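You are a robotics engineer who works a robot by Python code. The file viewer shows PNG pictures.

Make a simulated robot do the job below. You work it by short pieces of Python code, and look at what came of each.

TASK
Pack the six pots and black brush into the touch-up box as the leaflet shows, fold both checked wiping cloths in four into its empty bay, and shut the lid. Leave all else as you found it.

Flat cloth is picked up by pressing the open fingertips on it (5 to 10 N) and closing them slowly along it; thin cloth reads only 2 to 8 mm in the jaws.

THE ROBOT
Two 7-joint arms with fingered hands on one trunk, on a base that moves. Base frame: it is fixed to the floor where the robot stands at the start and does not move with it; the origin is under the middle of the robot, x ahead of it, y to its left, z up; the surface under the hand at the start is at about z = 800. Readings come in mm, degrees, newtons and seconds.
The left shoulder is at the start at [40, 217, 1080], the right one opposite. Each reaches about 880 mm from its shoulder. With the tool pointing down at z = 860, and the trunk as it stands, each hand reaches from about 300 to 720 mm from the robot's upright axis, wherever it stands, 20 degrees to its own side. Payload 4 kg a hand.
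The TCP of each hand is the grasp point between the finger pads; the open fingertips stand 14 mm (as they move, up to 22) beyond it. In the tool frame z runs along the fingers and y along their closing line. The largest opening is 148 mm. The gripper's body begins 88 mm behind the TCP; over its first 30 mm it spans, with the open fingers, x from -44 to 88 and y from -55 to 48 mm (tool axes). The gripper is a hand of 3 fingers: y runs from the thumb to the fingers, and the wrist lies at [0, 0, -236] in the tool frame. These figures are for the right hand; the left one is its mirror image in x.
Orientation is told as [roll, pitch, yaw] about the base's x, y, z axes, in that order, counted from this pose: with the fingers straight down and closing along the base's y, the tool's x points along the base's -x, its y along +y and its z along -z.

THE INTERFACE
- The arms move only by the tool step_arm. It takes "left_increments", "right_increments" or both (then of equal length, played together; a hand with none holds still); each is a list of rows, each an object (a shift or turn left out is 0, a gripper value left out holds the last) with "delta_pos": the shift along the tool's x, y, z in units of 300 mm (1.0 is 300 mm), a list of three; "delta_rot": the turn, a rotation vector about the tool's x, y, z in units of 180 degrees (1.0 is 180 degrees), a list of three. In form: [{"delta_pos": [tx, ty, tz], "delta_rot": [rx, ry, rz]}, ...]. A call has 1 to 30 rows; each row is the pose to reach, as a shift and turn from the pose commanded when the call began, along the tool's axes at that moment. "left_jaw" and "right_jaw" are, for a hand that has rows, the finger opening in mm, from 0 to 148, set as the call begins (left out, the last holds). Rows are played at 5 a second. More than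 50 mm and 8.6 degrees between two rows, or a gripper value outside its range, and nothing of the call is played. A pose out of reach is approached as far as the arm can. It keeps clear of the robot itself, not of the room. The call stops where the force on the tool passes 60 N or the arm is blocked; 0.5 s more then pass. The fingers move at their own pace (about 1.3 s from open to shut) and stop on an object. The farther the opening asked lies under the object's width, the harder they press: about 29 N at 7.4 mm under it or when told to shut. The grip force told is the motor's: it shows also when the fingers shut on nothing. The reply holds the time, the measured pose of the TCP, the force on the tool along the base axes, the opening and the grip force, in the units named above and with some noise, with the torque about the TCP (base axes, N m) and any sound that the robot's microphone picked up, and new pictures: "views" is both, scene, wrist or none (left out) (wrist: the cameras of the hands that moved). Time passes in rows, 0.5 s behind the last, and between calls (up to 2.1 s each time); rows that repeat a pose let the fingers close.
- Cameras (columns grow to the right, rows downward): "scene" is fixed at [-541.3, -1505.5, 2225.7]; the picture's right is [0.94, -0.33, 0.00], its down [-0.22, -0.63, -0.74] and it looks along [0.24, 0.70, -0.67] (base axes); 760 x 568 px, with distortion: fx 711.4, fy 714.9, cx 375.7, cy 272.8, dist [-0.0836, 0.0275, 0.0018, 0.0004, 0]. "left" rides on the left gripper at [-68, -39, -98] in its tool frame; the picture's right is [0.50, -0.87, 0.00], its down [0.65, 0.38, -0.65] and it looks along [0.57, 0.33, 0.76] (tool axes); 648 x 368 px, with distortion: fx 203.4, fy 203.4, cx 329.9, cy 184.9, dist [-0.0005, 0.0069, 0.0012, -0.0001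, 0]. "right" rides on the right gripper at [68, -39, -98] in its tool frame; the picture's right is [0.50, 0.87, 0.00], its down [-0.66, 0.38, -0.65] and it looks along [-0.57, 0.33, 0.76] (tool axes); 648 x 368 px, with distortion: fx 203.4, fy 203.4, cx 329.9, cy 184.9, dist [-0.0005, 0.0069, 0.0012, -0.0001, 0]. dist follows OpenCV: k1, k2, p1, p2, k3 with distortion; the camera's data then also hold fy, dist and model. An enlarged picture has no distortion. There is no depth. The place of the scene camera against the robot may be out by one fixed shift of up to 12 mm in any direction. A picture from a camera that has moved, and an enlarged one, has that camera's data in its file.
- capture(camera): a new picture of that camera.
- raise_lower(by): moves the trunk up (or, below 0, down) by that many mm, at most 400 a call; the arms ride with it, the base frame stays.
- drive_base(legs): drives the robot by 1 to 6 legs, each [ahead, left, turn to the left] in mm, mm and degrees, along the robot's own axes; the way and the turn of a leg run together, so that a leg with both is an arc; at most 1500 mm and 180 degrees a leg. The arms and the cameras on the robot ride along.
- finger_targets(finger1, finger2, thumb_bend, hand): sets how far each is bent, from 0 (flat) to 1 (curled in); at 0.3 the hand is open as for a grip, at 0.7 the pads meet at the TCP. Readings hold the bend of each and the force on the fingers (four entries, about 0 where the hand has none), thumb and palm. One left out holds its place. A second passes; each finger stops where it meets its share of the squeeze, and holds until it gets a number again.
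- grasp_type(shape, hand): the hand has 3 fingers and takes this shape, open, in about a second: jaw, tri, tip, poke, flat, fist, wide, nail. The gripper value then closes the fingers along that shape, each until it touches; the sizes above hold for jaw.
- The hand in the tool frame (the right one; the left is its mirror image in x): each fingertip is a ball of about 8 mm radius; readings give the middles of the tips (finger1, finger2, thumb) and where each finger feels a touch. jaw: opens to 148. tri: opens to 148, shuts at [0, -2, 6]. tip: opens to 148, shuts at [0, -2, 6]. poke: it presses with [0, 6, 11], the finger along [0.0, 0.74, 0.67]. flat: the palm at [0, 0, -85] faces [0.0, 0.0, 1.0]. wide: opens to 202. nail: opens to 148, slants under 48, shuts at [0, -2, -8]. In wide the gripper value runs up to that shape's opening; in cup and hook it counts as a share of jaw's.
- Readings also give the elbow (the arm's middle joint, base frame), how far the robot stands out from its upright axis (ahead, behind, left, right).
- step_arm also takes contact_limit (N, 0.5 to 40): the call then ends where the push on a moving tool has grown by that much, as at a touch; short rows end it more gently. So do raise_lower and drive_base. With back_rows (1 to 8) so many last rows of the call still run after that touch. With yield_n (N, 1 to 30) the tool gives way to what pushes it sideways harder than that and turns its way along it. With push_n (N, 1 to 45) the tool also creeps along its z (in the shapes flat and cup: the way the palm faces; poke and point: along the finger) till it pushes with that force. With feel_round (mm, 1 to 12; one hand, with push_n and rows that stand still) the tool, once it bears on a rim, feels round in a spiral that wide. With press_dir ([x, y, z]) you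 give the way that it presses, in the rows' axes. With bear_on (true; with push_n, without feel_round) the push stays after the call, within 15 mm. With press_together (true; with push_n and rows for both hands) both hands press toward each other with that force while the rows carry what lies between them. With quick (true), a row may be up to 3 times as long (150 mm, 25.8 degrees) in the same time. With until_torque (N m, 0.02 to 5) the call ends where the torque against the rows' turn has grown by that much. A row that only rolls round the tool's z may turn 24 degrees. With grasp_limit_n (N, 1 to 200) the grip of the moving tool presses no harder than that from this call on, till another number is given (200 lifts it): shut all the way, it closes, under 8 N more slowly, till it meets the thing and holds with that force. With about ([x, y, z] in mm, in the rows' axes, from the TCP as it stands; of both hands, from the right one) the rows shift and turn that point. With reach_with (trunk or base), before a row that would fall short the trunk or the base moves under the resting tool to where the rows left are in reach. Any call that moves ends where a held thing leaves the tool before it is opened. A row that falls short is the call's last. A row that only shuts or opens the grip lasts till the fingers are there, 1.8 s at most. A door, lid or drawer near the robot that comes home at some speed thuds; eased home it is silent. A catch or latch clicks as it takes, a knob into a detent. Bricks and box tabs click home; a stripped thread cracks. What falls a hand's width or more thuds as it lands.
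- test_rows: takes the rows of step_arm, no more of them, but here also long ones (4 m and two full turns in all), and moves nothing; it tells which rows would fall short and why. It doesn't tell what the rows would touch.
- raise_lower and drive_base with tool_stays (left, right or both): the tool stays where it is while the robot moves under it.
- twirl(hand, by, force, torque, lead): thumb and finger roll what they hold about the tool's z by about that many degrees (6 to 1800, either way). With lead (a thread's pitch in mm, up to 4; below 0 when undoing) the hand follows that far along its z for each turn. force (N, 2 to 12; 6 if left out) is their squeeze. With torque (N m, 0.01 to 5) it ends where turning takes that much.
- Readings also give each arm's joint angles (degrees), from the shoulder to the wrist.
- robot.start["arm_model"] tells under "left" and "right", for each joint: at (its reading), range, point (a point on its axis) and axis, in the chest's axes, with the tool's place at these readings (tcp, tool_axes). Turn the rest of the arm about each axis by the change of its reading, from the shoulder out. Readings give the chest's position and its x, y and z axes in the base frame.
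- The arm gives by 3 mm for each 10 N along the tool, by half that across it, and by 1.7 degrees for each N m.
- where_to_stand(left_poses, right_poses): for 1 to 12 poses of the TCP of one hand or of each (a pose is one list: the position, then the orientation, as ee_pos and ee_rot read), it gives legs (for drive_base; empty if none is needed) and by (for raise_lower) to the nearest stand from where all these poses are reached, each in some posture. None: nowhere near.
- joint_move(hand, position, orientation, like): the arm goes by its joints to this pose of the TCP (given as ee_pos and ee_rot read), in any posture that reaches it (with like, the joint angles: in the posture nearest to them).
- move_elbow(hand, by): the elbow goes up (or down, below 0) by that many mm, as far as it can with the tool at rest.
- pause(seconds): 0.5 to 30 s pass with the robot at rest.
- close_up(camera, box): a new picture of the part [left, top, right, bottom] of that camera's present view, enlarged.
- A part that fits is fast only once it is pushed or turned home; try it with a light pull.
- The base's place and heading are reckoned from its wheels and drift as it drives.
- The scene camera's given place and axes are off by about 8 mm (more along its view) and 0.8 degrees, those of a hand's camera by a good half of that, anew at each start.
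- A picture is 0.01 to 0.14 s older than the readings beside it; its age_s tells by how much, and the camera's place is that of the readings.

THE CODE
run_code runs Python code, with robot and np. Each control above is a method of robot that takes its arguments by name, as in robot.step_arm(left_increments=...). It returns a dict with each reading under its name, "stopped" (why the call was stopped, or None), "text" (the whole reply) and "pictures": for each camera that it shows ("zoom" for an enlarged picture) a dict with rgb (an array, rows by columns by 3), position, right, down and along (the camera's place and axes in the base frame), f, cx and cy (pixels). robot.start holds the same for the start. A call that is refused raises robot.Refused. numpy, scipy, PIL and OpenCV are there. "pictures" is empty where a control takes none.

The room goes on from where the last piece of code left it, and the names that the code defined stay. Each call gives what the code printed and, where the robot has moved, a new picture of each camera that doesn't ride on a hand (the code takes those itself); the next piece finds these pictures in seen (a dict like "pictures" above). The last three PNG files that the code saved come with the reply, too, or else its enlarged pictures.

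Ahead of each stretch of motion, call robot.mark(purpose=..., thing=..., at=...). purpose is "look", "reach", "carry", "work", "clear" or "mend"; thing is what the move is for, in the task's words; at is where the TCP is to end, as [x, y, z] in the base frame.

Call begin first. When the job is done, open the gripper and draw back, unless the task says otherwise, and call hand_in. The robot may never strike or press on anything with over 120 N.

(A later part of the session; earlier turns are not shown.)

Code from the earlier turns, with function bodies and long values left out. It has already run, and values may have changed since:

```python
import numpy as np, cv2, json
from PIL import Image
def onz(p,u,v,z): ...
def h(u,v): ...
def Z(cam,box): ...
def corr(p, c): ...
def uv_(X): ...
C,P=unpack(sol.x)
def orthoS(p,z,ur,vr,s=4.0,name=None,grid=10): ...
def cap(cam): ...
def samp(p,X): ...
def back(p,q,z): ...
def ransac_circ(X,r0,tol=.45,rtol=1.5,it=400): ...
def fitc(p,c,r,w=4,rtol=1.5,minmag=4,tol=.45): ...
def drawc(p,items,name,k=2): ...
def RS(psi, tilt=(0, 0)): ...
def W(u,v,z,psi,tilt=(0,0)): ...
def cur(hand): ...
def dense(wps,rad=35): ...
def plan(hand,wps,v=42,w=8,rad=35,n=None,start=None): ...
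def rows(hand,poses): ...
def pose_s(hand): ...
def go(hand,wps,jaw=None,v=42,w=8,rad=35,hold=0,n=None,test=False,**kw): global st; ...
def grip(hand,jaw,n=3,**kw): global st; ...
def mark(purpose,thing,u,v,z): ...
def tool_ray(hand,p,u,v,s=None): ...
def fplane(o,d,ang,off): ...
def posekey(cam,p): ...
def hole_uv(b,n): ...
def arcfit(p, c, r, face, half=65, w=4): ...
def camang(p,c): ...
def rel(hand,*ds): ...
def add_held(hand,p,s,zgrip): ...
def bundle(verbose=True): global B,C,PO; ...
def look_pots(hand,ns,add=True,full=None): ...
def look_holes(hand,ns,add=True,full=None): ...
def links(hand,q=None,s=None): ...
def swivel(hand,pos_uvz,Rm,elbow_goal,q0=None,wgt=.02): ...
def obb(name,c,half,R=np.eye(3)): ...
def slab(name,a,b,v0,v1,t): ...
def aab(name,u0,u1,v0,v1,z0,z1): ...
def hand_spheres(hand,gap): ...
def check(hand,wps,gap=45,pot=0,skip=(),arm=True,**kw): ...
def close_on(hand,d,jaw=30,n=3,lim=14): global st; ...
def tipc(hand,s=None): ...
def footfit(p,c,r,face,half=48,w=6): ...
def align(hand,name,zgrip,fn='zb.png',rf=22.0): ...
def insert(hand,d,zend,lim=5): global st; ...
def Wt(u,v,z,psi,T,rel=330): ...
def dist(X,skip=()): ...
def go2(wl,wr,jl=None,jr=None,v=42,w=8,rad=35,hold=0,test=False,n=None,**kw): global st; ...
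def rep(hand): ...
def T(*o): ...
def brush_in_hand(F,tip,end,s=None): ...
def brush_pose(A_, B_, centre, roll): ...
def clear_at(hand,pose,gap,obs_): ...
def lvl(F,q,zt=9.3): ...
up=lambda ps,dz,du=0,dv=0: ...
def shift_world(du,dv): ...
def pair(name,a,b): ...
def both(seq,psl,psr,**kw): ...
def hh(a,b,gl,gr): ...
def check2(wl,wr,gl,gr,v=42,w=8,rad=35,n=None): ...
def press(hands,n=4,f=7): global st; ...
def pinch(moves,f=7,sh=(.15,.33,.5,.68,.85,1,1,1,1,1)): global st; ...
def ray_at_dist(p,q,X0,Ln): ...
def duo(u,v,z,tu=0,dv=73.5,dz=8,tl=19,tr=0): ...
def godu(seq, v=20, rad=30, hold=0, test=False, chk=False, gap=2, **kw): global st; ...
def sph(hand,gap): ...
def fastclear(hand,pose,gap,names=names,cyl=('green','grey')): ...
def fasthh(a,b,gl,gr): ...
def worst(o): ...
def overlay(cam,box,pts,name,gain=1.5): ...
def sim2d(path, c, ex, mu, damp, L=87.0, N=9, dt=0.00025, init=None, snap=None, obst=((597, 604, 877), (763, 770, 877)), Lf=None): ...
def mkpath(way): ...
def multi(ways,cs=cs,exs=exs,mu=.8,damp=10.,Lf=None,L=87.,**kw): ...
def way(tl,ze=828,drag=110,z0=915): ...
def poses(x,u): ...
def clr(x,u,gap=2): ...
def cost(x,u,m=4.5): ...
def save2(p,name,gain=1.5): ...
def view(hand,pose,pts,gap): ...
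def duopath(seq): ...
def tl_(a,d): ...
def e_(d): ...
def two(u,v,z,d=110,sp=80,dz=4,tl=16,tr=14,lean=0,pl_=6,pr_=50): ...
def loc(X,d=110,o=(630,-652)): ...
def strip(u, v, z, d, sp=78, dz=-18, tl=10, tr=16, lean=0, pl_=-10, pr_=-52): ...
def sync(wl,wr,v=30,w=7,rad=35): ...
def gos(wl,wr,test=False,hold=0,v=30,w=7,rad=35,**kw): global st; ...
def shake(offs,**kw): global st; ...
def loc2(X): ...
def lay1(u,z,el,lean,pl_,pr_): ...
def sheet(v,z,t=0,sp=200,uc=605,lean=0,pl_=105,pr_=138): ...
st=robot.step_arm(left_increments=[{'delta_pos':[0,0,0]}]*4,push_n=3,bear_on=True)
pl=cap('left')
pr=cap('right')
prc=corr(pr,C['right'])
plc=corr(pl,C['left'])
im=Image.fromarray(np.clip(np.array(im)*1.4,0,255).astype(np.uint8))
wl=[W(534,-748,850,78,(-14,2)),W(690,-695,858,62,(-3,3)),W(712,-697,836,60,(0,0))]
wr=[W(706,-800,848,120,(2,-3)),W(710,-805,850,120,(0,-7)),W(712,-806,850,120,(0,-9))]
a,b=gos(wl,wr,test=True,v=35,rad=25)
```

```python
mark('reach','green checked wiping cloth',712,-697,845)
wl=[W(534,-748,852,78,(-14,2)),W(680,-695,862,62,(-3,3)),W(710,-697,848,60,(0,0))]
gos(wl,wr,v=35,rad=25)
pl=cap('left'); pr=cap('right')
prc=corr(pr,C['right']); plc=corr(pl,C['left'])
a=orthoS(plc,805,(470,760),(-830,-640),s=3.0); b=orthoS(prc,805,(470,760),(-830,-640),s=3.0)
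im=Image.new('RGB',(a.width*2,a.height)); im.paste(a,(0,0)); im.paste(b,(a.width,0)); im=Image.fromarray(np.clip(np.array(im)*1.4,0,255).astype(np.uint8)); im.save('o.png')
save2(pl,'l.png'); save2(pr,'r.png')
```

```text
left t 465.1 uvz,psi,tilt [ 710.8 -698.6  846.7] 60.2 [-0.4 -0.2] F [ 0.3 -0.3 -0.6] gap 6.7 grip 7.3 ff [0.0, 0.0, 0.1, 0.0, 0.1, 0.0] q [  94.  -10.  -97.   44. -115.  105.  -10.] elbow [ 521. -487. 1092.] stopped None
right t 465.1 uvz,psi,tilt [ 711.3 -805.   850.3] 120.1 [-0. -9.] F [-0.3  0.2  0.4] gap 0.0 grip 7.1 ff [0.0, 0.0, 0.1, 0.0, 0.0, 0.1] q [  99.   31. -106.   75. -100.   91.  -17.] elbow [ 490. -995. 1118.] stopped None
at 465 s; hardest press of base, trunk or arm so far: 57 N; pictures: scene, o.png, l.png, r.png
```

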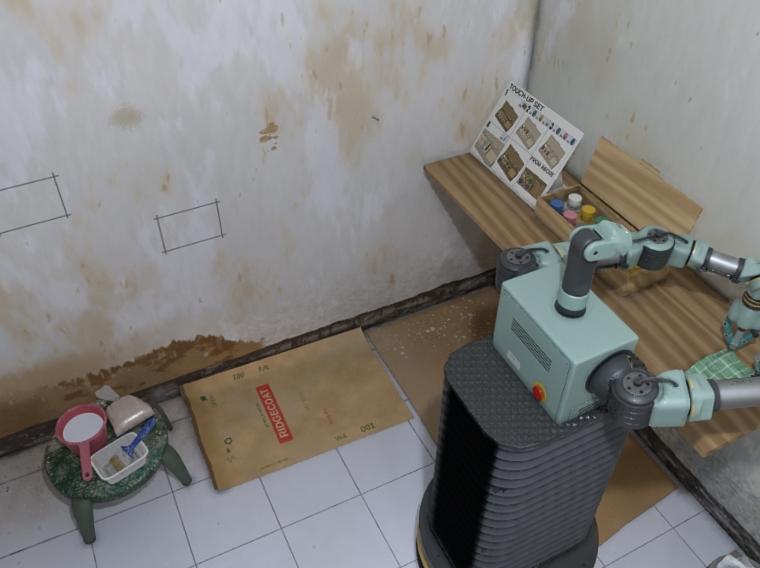

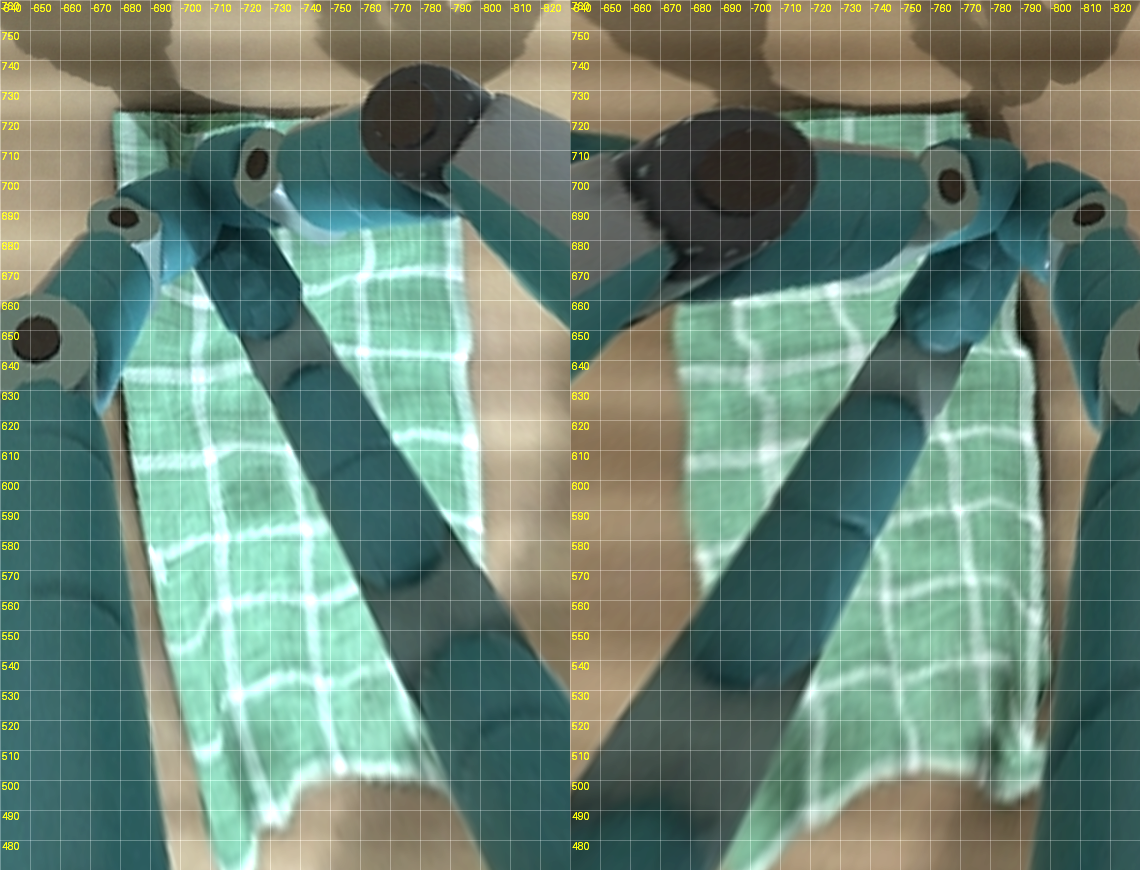

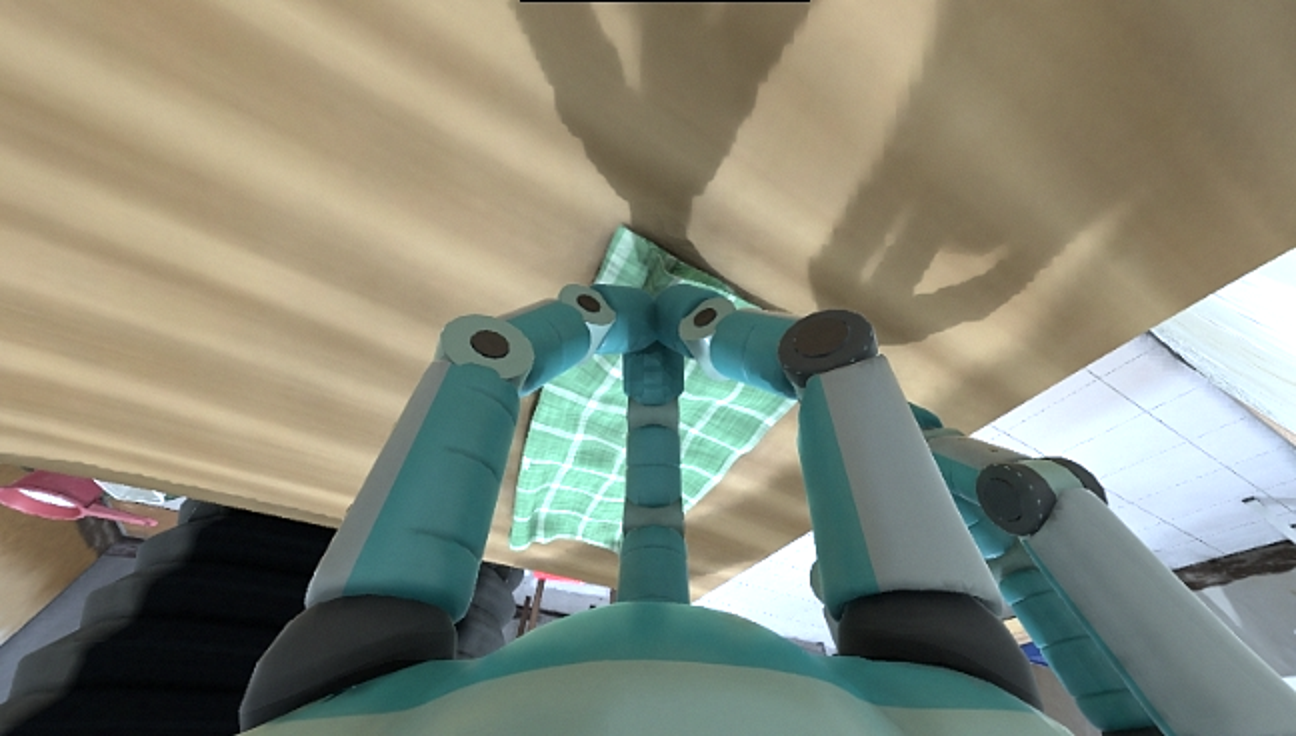

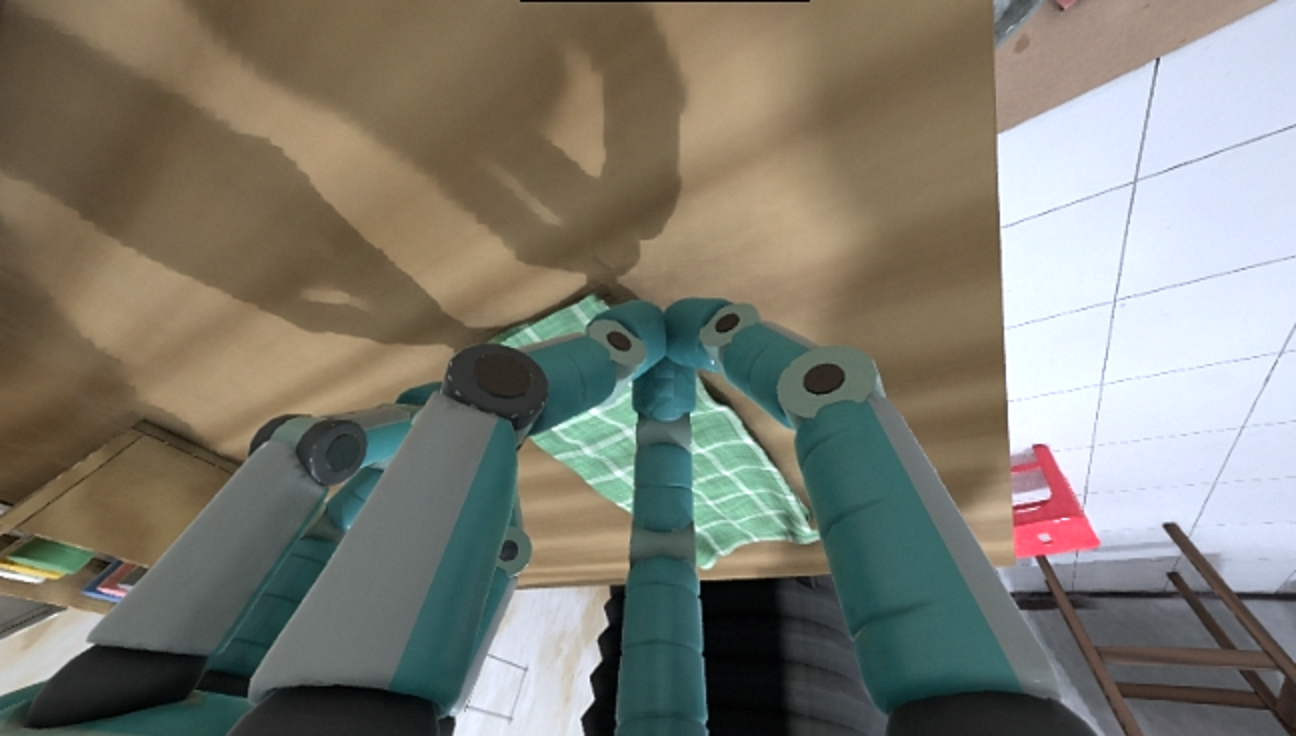

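```python
zl=overlay('left',[240,230,350,293],[],'l.png'); zr=overlay('right',[325,235,435,298],[],'r.png'); zb=overlay('left',[280,100,390,163],[],'b.png')
```

```text
at 469 s; hardest press of base, trunk or arm so far: 57 N; pictures: l.png, r.png, b.png
```

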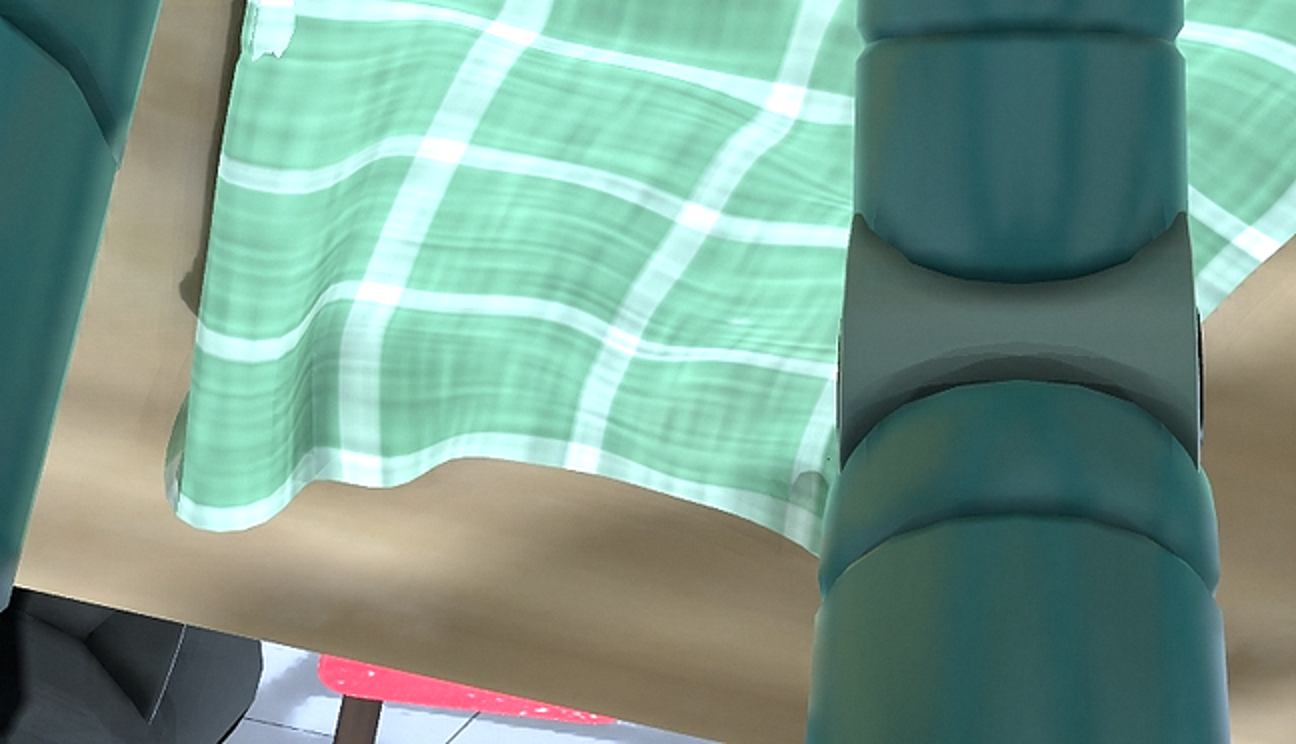

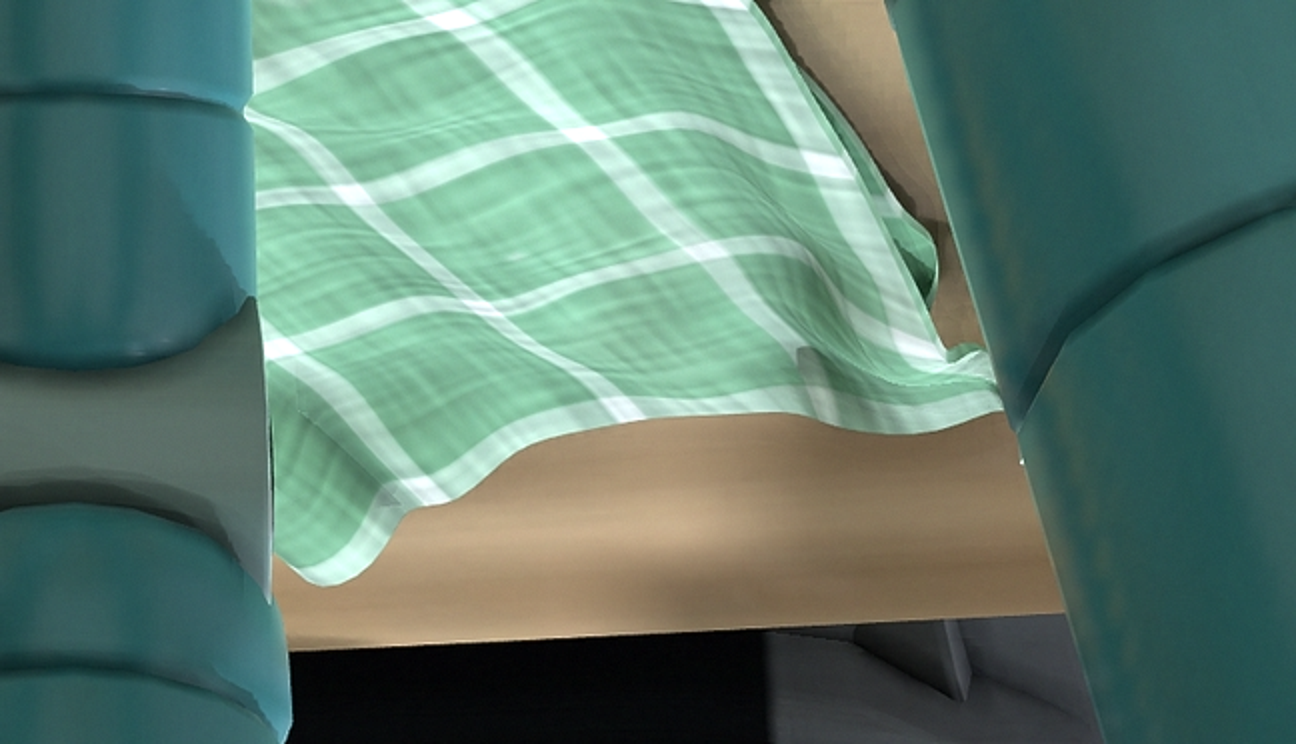

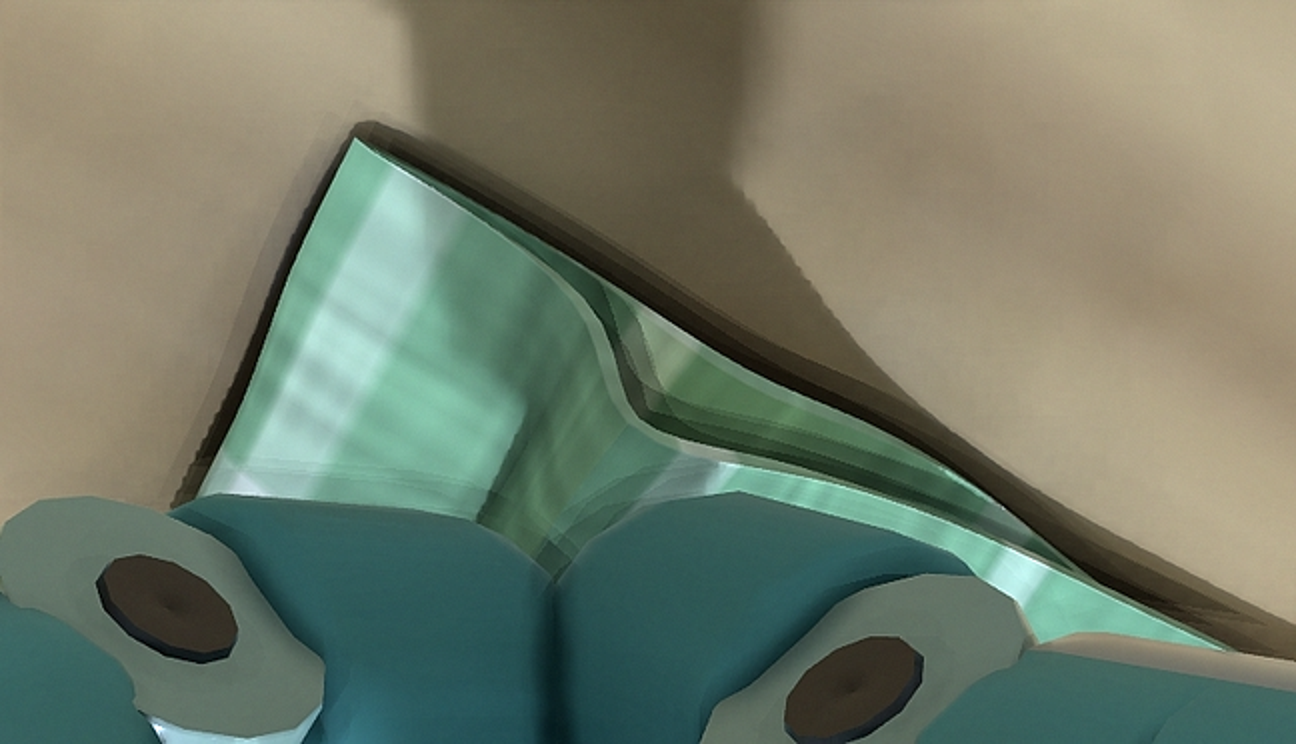

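```python
print('front crease top',T((zl,(225,530)),(zr,(330,585))))
print('stripe1 end',T((zl,(362,484)),(zr,(430,502))),'stripe2 end',T((zl,(583,468)),(zr,(632,420))),'stripe3',T((zl,(795,538)),(zr,(822,422))))
print('x',T((zl,(622,343)),(zr,(482,308))),T((zl,(700,216)),(zr,(350,194))),T((zl,(378,292)),(zr,(275,348))))
for q in [(357,138),(200,495),(640,420),(1090,578)]: print(q,uv_(onz(zb,*h(*q),804)).round(1))
for q in [(168,490),(230,150)]: print(q,[uv_(onz(zl,*h(*q),z)).round() for z in (804,812,820)])
for q in [(935,265),(1000,405)]: print(q,[uv_(onz(zr,*h(*q),z)).round() for z in (804,812,820)])
```

```text
front crease top (array([ 499.7, -714.8,  822. ]), [0.8, 0.8])
stripe1 end (array([ 501. , -728.6,  813.7]), [1.0, 1.0]) stripe2 end (array([ 501.4, -754.8,  805.7]), [0.8, 0.8]) stripe3 (array([ 509.8, -780. ,  811.8]), [0.9, 0.9])
x (array([ 529.8, -747.6,  804.7]), [1.1, 1.1]) (array([ 558.4, -744.3,  804.9]), [1.0, 1.0]) (array([ 526.9, -719.4,  805.1]), [0.9, 0.9])
(357, 138) [ 720.8 -678.3  804. ]
(200, 495) [ 693.7 -680.   804. ]
(640, 420) [ 713.3 -702.9  804. ]
(1090, 578) [ 718.6 -736.1  804. ]
(168, 490) [array([ 465., -713.,  804.]), array([ 482., -710.,  812.]), array([ 500., -708.,  820.])]
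(230, 150) [array([ 542., -697.,  804.]), array([ 555., -695.,  812.]), array([ 568., -693.,  820.])]
(935, 265) [array([ 529., -799.,  804.]), array([ 544., -802.,  812.]), array([ 560., -806.,  820.])]
(1000, 405) [array([ 495., -796.,  804.]), array([ 513., -800.,  812.]), array([ 530., -804.,  820.])]
at 469 s; hardest press of base, trunk or arm so far: 57 N; pictures: none, as the robot has not moved
```

```python
mark('reach','green checked wiping cloth',710,-690,815)
go('left',[W(710,-690,832,60),W(710,-690,818,60)],jaw=30,v=14,rad=8)
press(['left'],n=4,f=6)
zb=overlay('left',[250,90,410,200],[],'b.png')
```

```text
left t 470.0 uvz,psi,tilt [ 708.7 -689.4  819.7] 59.7 [ 0.3 -0.2] F [0.1 0.4 0.4] gap 29.6 grip 0.0 ff [0.0, 0.0, 0.1, 0.0, 0.0, 0.0] q [  91.   -8.  -98.   46. -115.  103.   -9.] elbow [ 525. -474. 1075.] stopped None
left t 470.9 uvz,psi,tilt [ 708.8 -691.   815.8] 59.7 [ 0.4 -0. ] F [-0.7 -0.6  7.5] gap 30.3 grip 0.0 ff [0.1, 0.1, 0.0, 0.1, 0.9, 0.0] q [  90.   -8.  -98.   46. -115.  102.   -8.] elbow [ 523. -475. 1072.] stopped None
at 471 s; hardest press of base, trunk or arm so far: 57 N; pictures: scene, b.png
```

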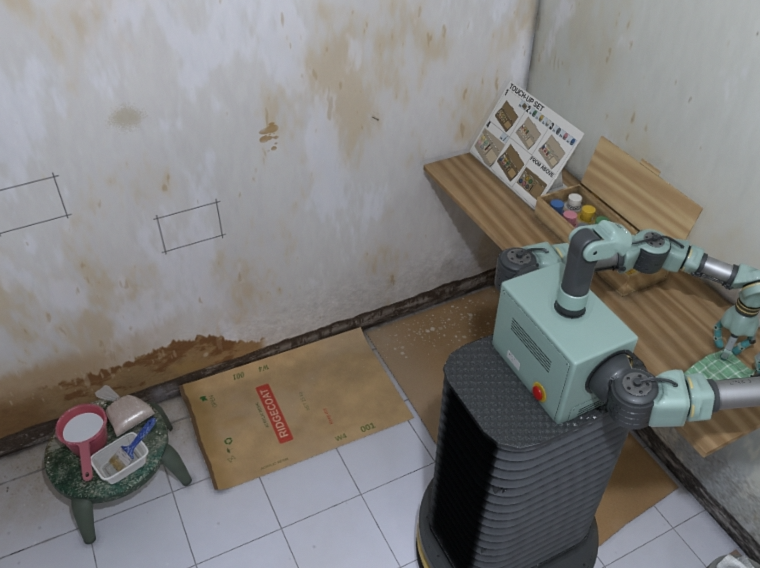

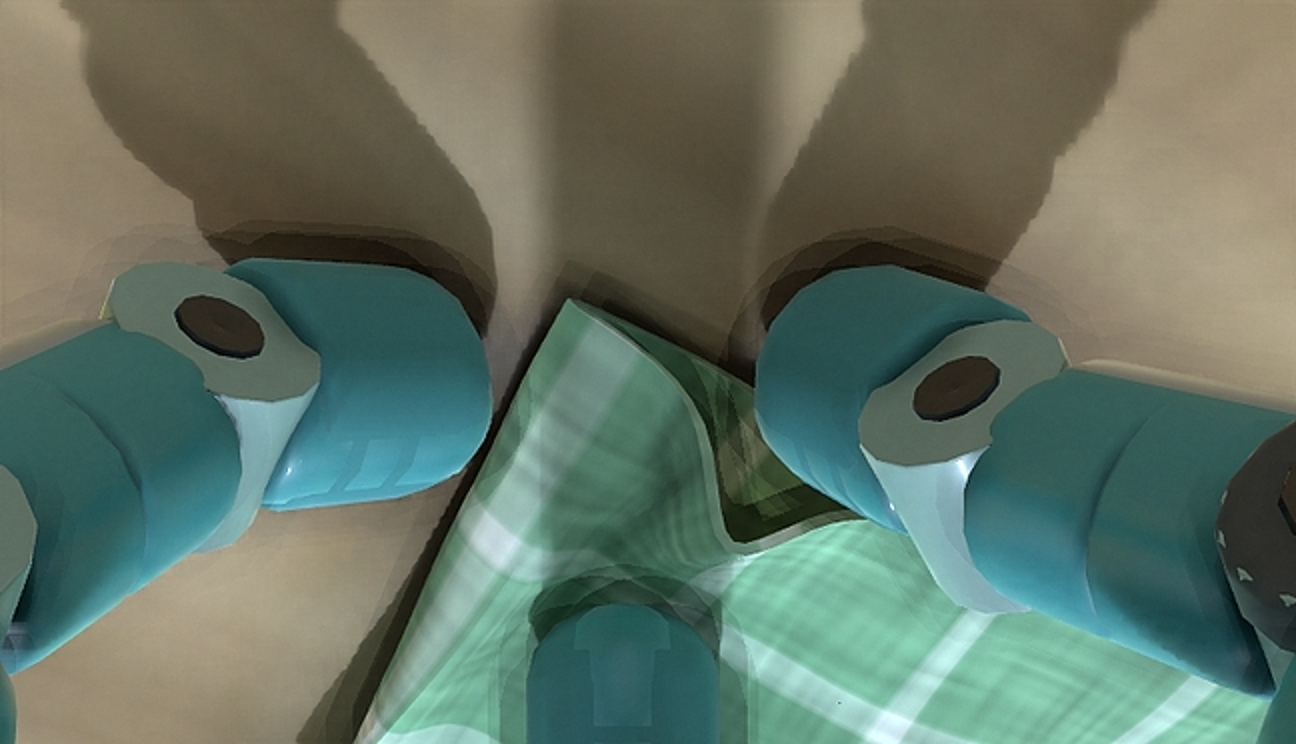

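```python
pinch({'left':(-5,-2,0)},f=6)
zb=overlay('left',[250,90,410,200],[],'b.png')
```

```text
left t 475.3 uvz,psi,tilt [ 704.7 -690.6  817.4] 59.9 [ 0.3 -0.2] F [ 1.5 -0.3  5.8] gap 0.0 grip 7.3 ff [1.7, 0.1, 0.1, 0.0, 0.1, 0.0] q [  91.   -7.  -98.   48. -116.  102.   -7.] elbow [ 525. -470. 1073.] stopped None
   tips [[-8.4, 4.5, 7.0], [8.4, 5.4, 6.1], [0.2, -9.1, 6.1]]
at 475 s; hardest press of base, trunk or arm so far: 57 N; pictures: scene, b.png
```

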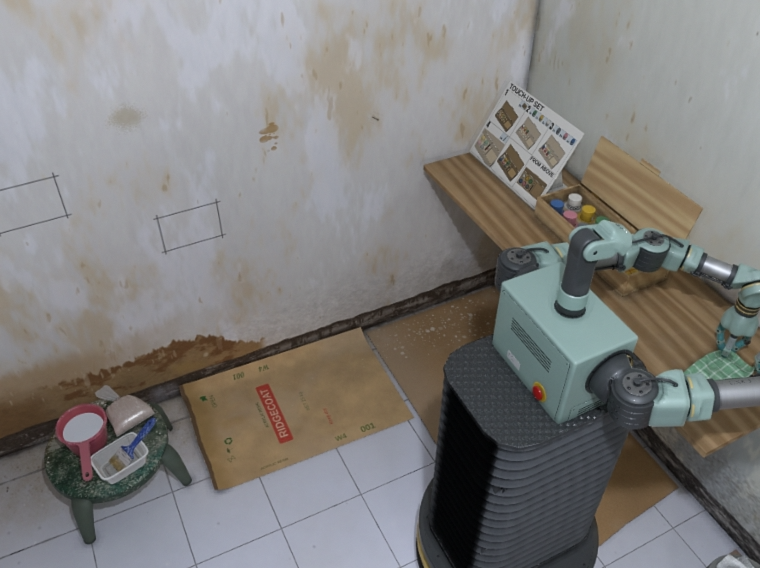

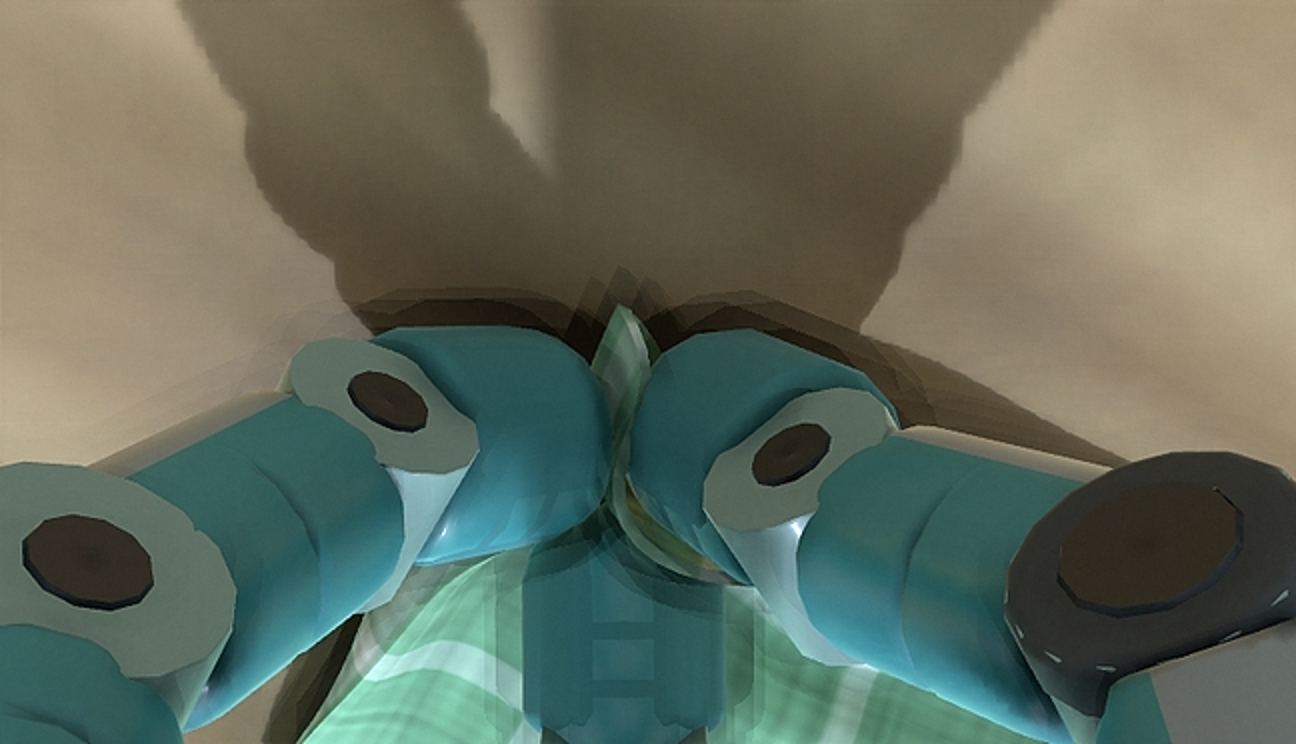

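```python
mark('reach','green checked wiping cloth',711,-770,815)
wl=[W(705,-691,823,60,(0,10)),W(705,-691,824,60,(0,19))]; wr=[W(711,-785,848,120,(0,-5)),W(711,-772,840,120,(0,0))]
a,b=gos(wl,wr,test=True,v=16,w=5,rad=10); print([round(fasthh(x,y,3,30)) for x,y in zip(a,b)],fasthh(wl[-1],W(711,-770,815,120),3,30))
gos(wl,wr,v=16,w=5,rad=10,right_jaw=30.)
zr=overlay('right',[250,100,410,210],[],'r.png'); zl=overlay('left',[270,100,470,230],[],'l.png')
```

```text
6 hh [35, 33, 29, 25, 23, 22] sp [115, 108, 98, 90, 85, 83]
every row is in reach
[35, 33, 29, 25, 23, 22] 17.655736930972935
left t 477.0 uvz,psi,tilt [ 702.7 -692.4  821. ] 59.9 [ 0.4 18.8] F [-0.4  0.2  0.6] gap 0.0 grip 7.6 ff [0.0, 0.0, 0.0, 0.0, 0.0, 0.0] q [  84.    6.  -85.   63. -112.   89.   -0.] elbow [ 532. -389. 1039.] stopped None
right t 477.0 uvz,psi,tilt [ 712.  -772.8  839.8] 120.1 [0.2 0. ] F [-0.5  0.7 -0.4] gap 29.7 grip 0.0 ff [0.1, 0.0, 0.0, 0.1, 0.1, 0.0] q [ 100.   23. -110.   74. -104.   94.  -11.] elbow [ 508. -943. 1125.] stopped None
at 478 s; hardest press of base, trunk or arm so far: 57 N; pictures: scene, r.png, l.png
```

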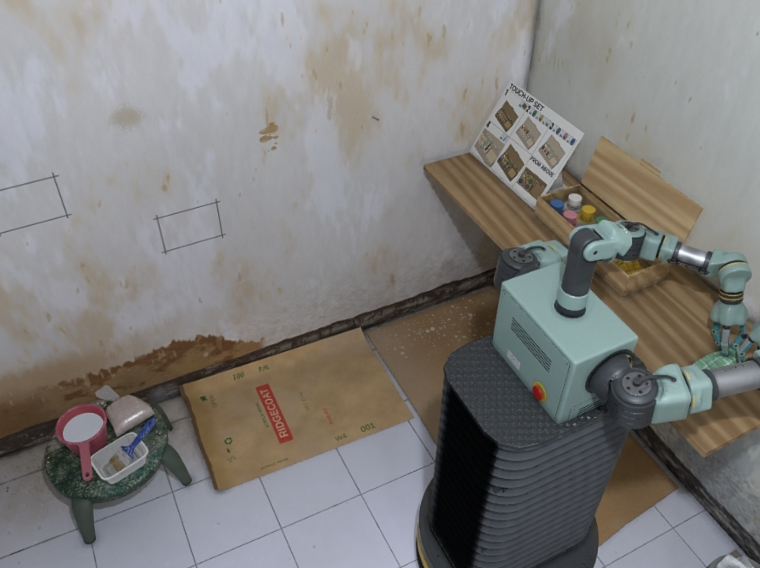

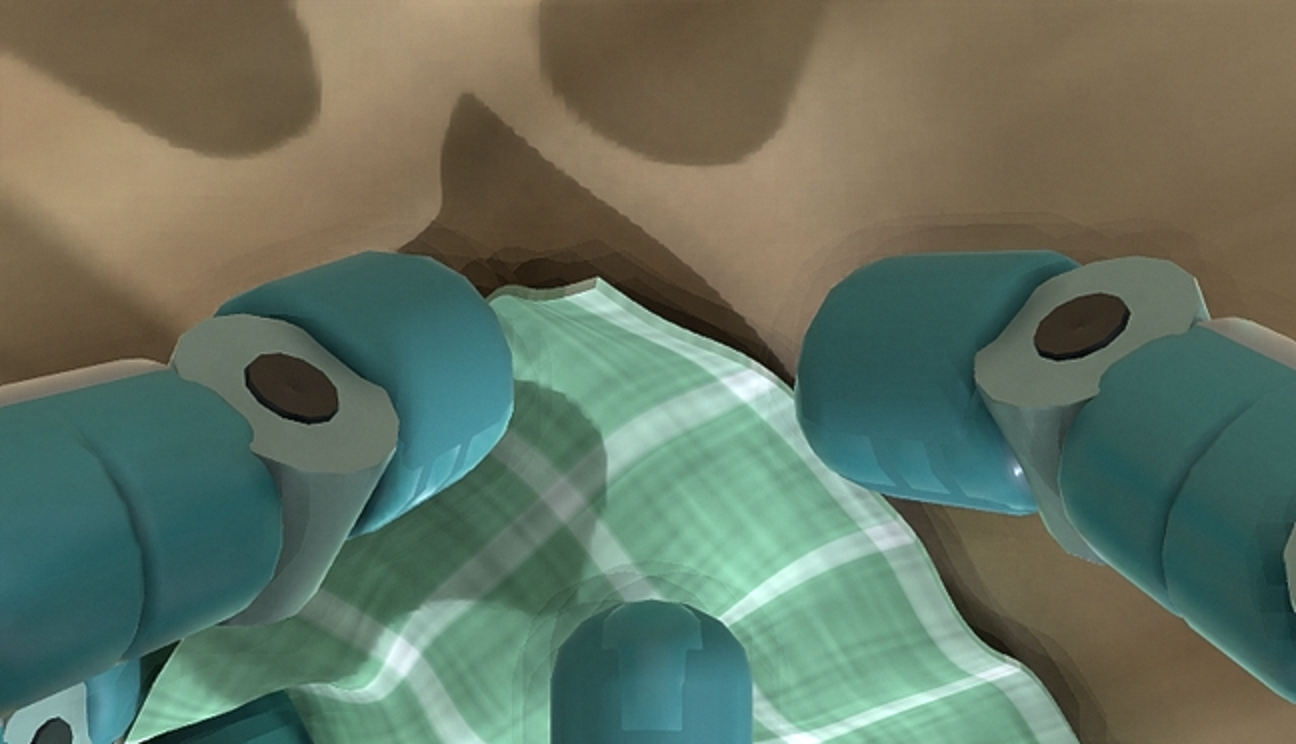

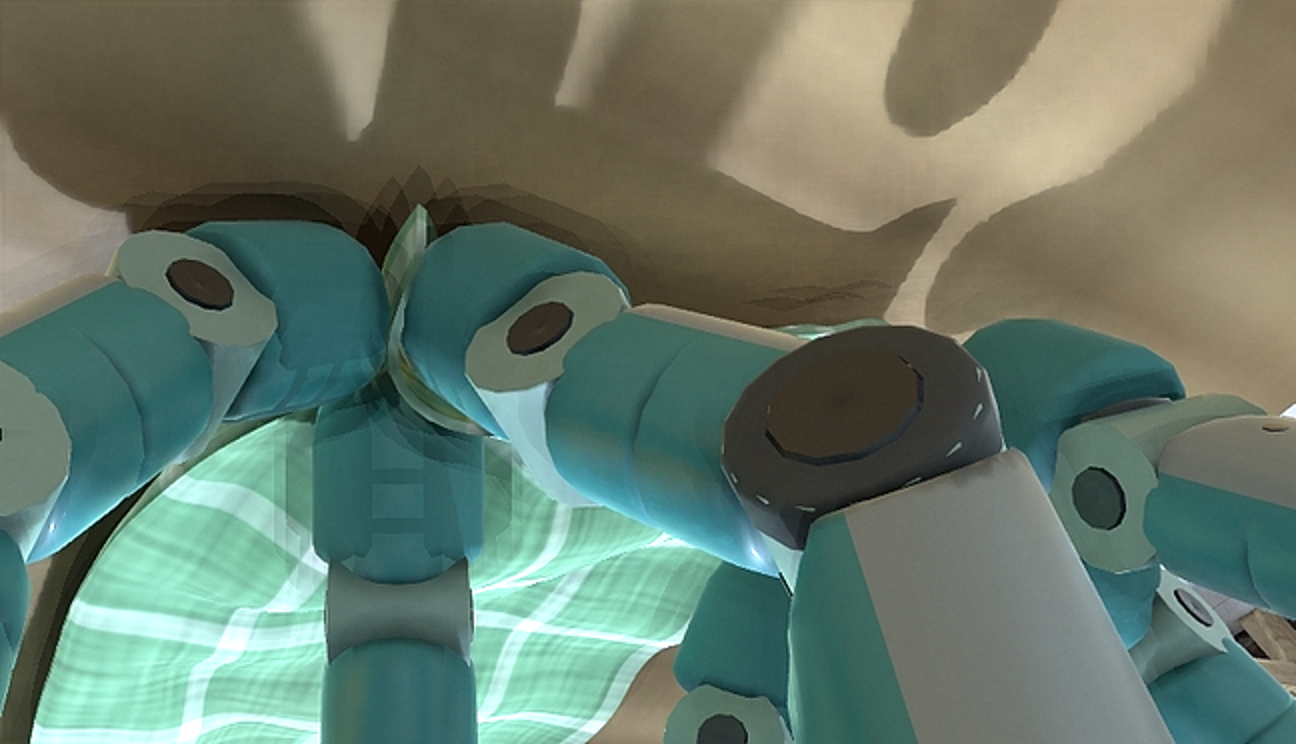

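```python
for q in [(598,280),(495,297),(775,378),(915,540),(1015,662)]: print(q,[uv_(onz(zr,*h(*q),z)).round(1) for z in (805,812,820)])
prc=corr(cap('right'),C['right']); plc=corr(cap('left'),C['left'])
a=orthoS(plc,806,(600,760),(-830,-660),s=3.6); b=orthoS(prc,806,(600,760),(-830,-660),s=3.6)
im=Image.new('RGB',(a.width*2,a.height)); im.paste(a,(0,0)); im.paste(b,(a.width,0)); im=Image.fromarray(np.clip(np.array(im)*1.4,0,255).astype(np.uint8)); im.save('o.png')
```

```text
(598, 280) [array([ 720.6, -770.8,  805. ]), array([ 723.8, -773. ,  812. ]), array([ 727.3, -775.5,  820. ])]
(495, 297) [array([ 724.2, -760.6,  805. ]), array([ 727.2, -763.4,  812. ]), array([ 730.5, -766.5,  820. ])]
(775, 378) [array([ 701.2, -781.3,  805. ]), array([ 705.4, -782.8,  812. ]), array([ 710.2, -784.6,  820. ])]
(915, 540) [array([ 672.9, -785.6,  805. ]), array([ 678.7, -786.9,  812. ]), array([ 685.3, -788.4,  820. ])]
(1015, 662) [array([ 648. , -788.8,  805. ]), array([ 655.1, -790. ,  812. ]), array([ 663.3, -791.3,  820. ])]
at 480 s; hardest press of base, trunk or arm so far: 57 N; pictures: o.png
```

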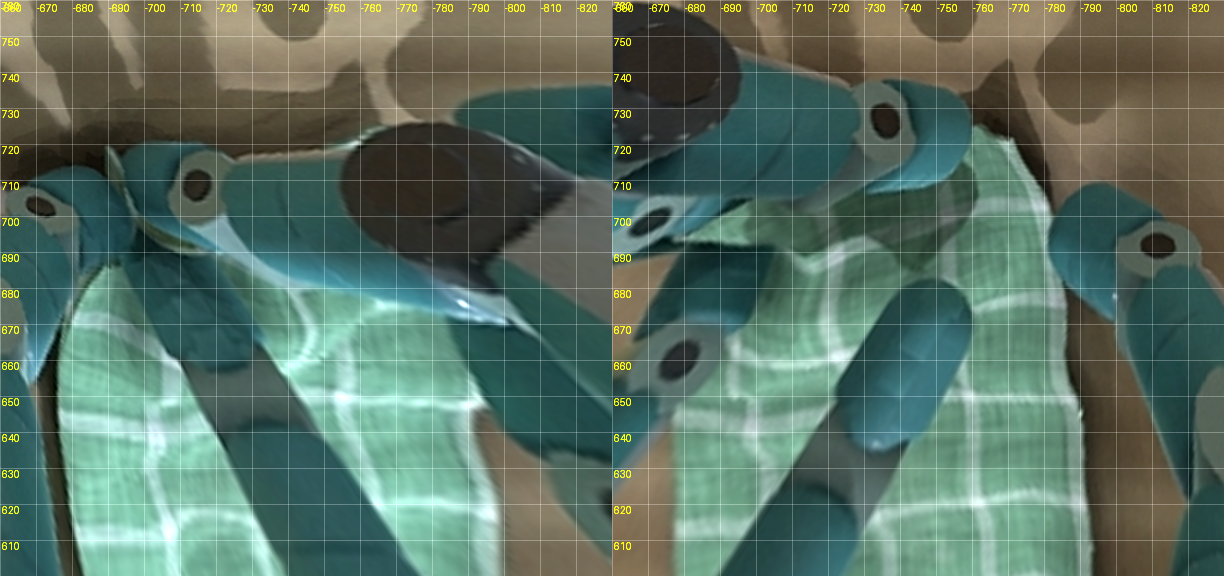

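```python
print(fasthh(cur('left'),W(714,-768,815,120),3,30),fasthh(cur('left'),W(709,-766,815,120),3,3))
go('right',[W(714,-768,830,120),W(714,-768,818,120)],v=12,rad=6)
press(['right'],n=4,f=6)
zr=overlay('right',[250,100,410,210],[],'r.png')
```

```text
14.844859272794181 12.492392477823017
right t 483.2 uvz,psi,tilt [ 714.3 -767.7  820.2] 120.1 [0.3 0.1] F [-0.2 -0.6 -0.2] gap 29.8 grip 0.0 ff [0.1, 0.0, 0.0, 0.0, 0.1, 0.0] q [  98.   22. -110.   72. -105.   92.  -10.] elbow [ 513. -940. 1111.] stopped None
right t 484.3 uvz,psi,tilt [ 712.5 -767.8  814.6] 120.1 [ 0.3 -0.1] F [-0.7  1.2  7.8] gap 30.5 grip 0.1 ff [0.9, 0.0, 0.1, 0.0, 0.3, 0.0] q [  98.   22. -110.   72. -105.   92.  -10.] elbow [ 511. -941. 1109.] stopped None
at 484 s; hardest press of base, trunk or arm so far: 57 N; pictures: scene, r.png
```

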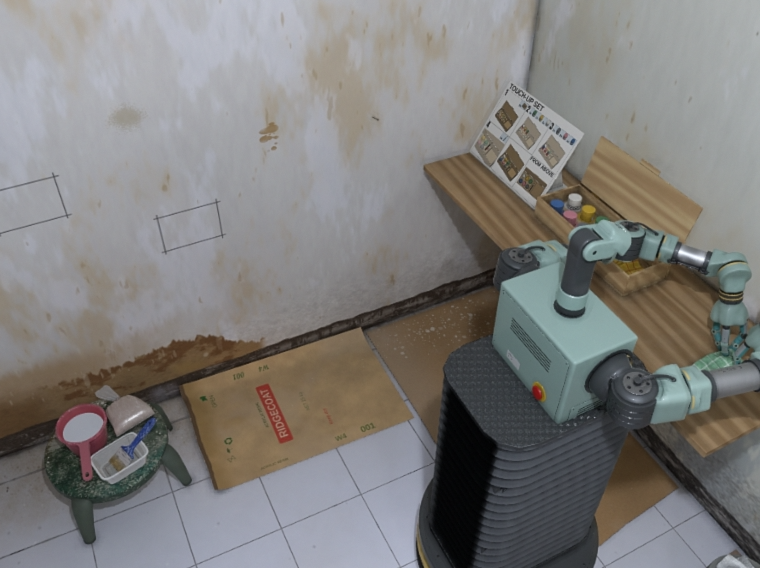

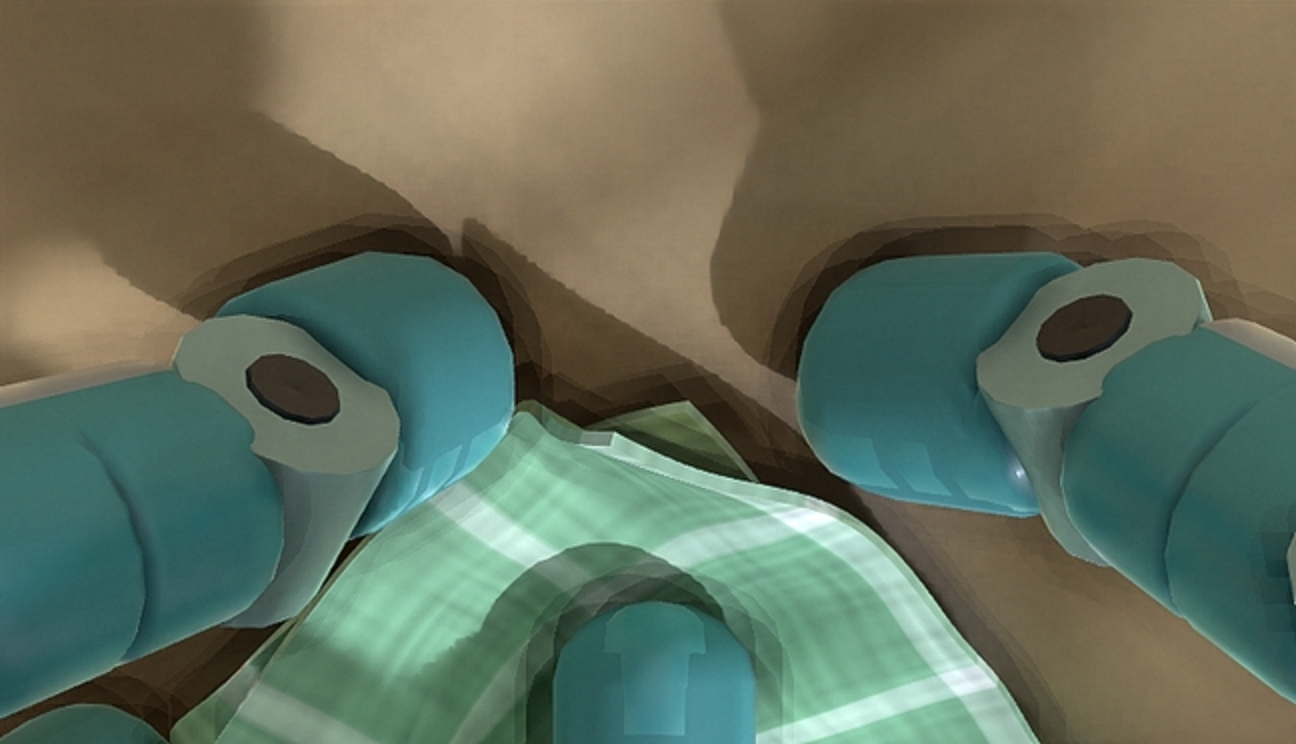

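```python
pinch({'right':(-4,2,0)},f=6)
zr=overlay('right',[250,100,410,210],[],'r.png')
```

```text
right t 486.6 uvz,psi,tilt [ 710.1 -766.5  816.5] 120.0 [-0.4 -0. ] F [ 1.5 -0.4  4.8] gap 0.1 grip 7.4 ff [2.9, 0.0, 0.0, 0.1, 0.1, 0.0] q [  98.   22. -110.   74. -106.   91.   -8.] elbow [ 512. -940. 1112.] stopped None
   tips [[8.3, 5.9, 6.7], [-7.7, 5.4, 6.3], [0.1, -7.5, 6.9]]
at 487 s; hardest press of base, trunk or arm so far: 57 N; pictures: scene, r.png
```

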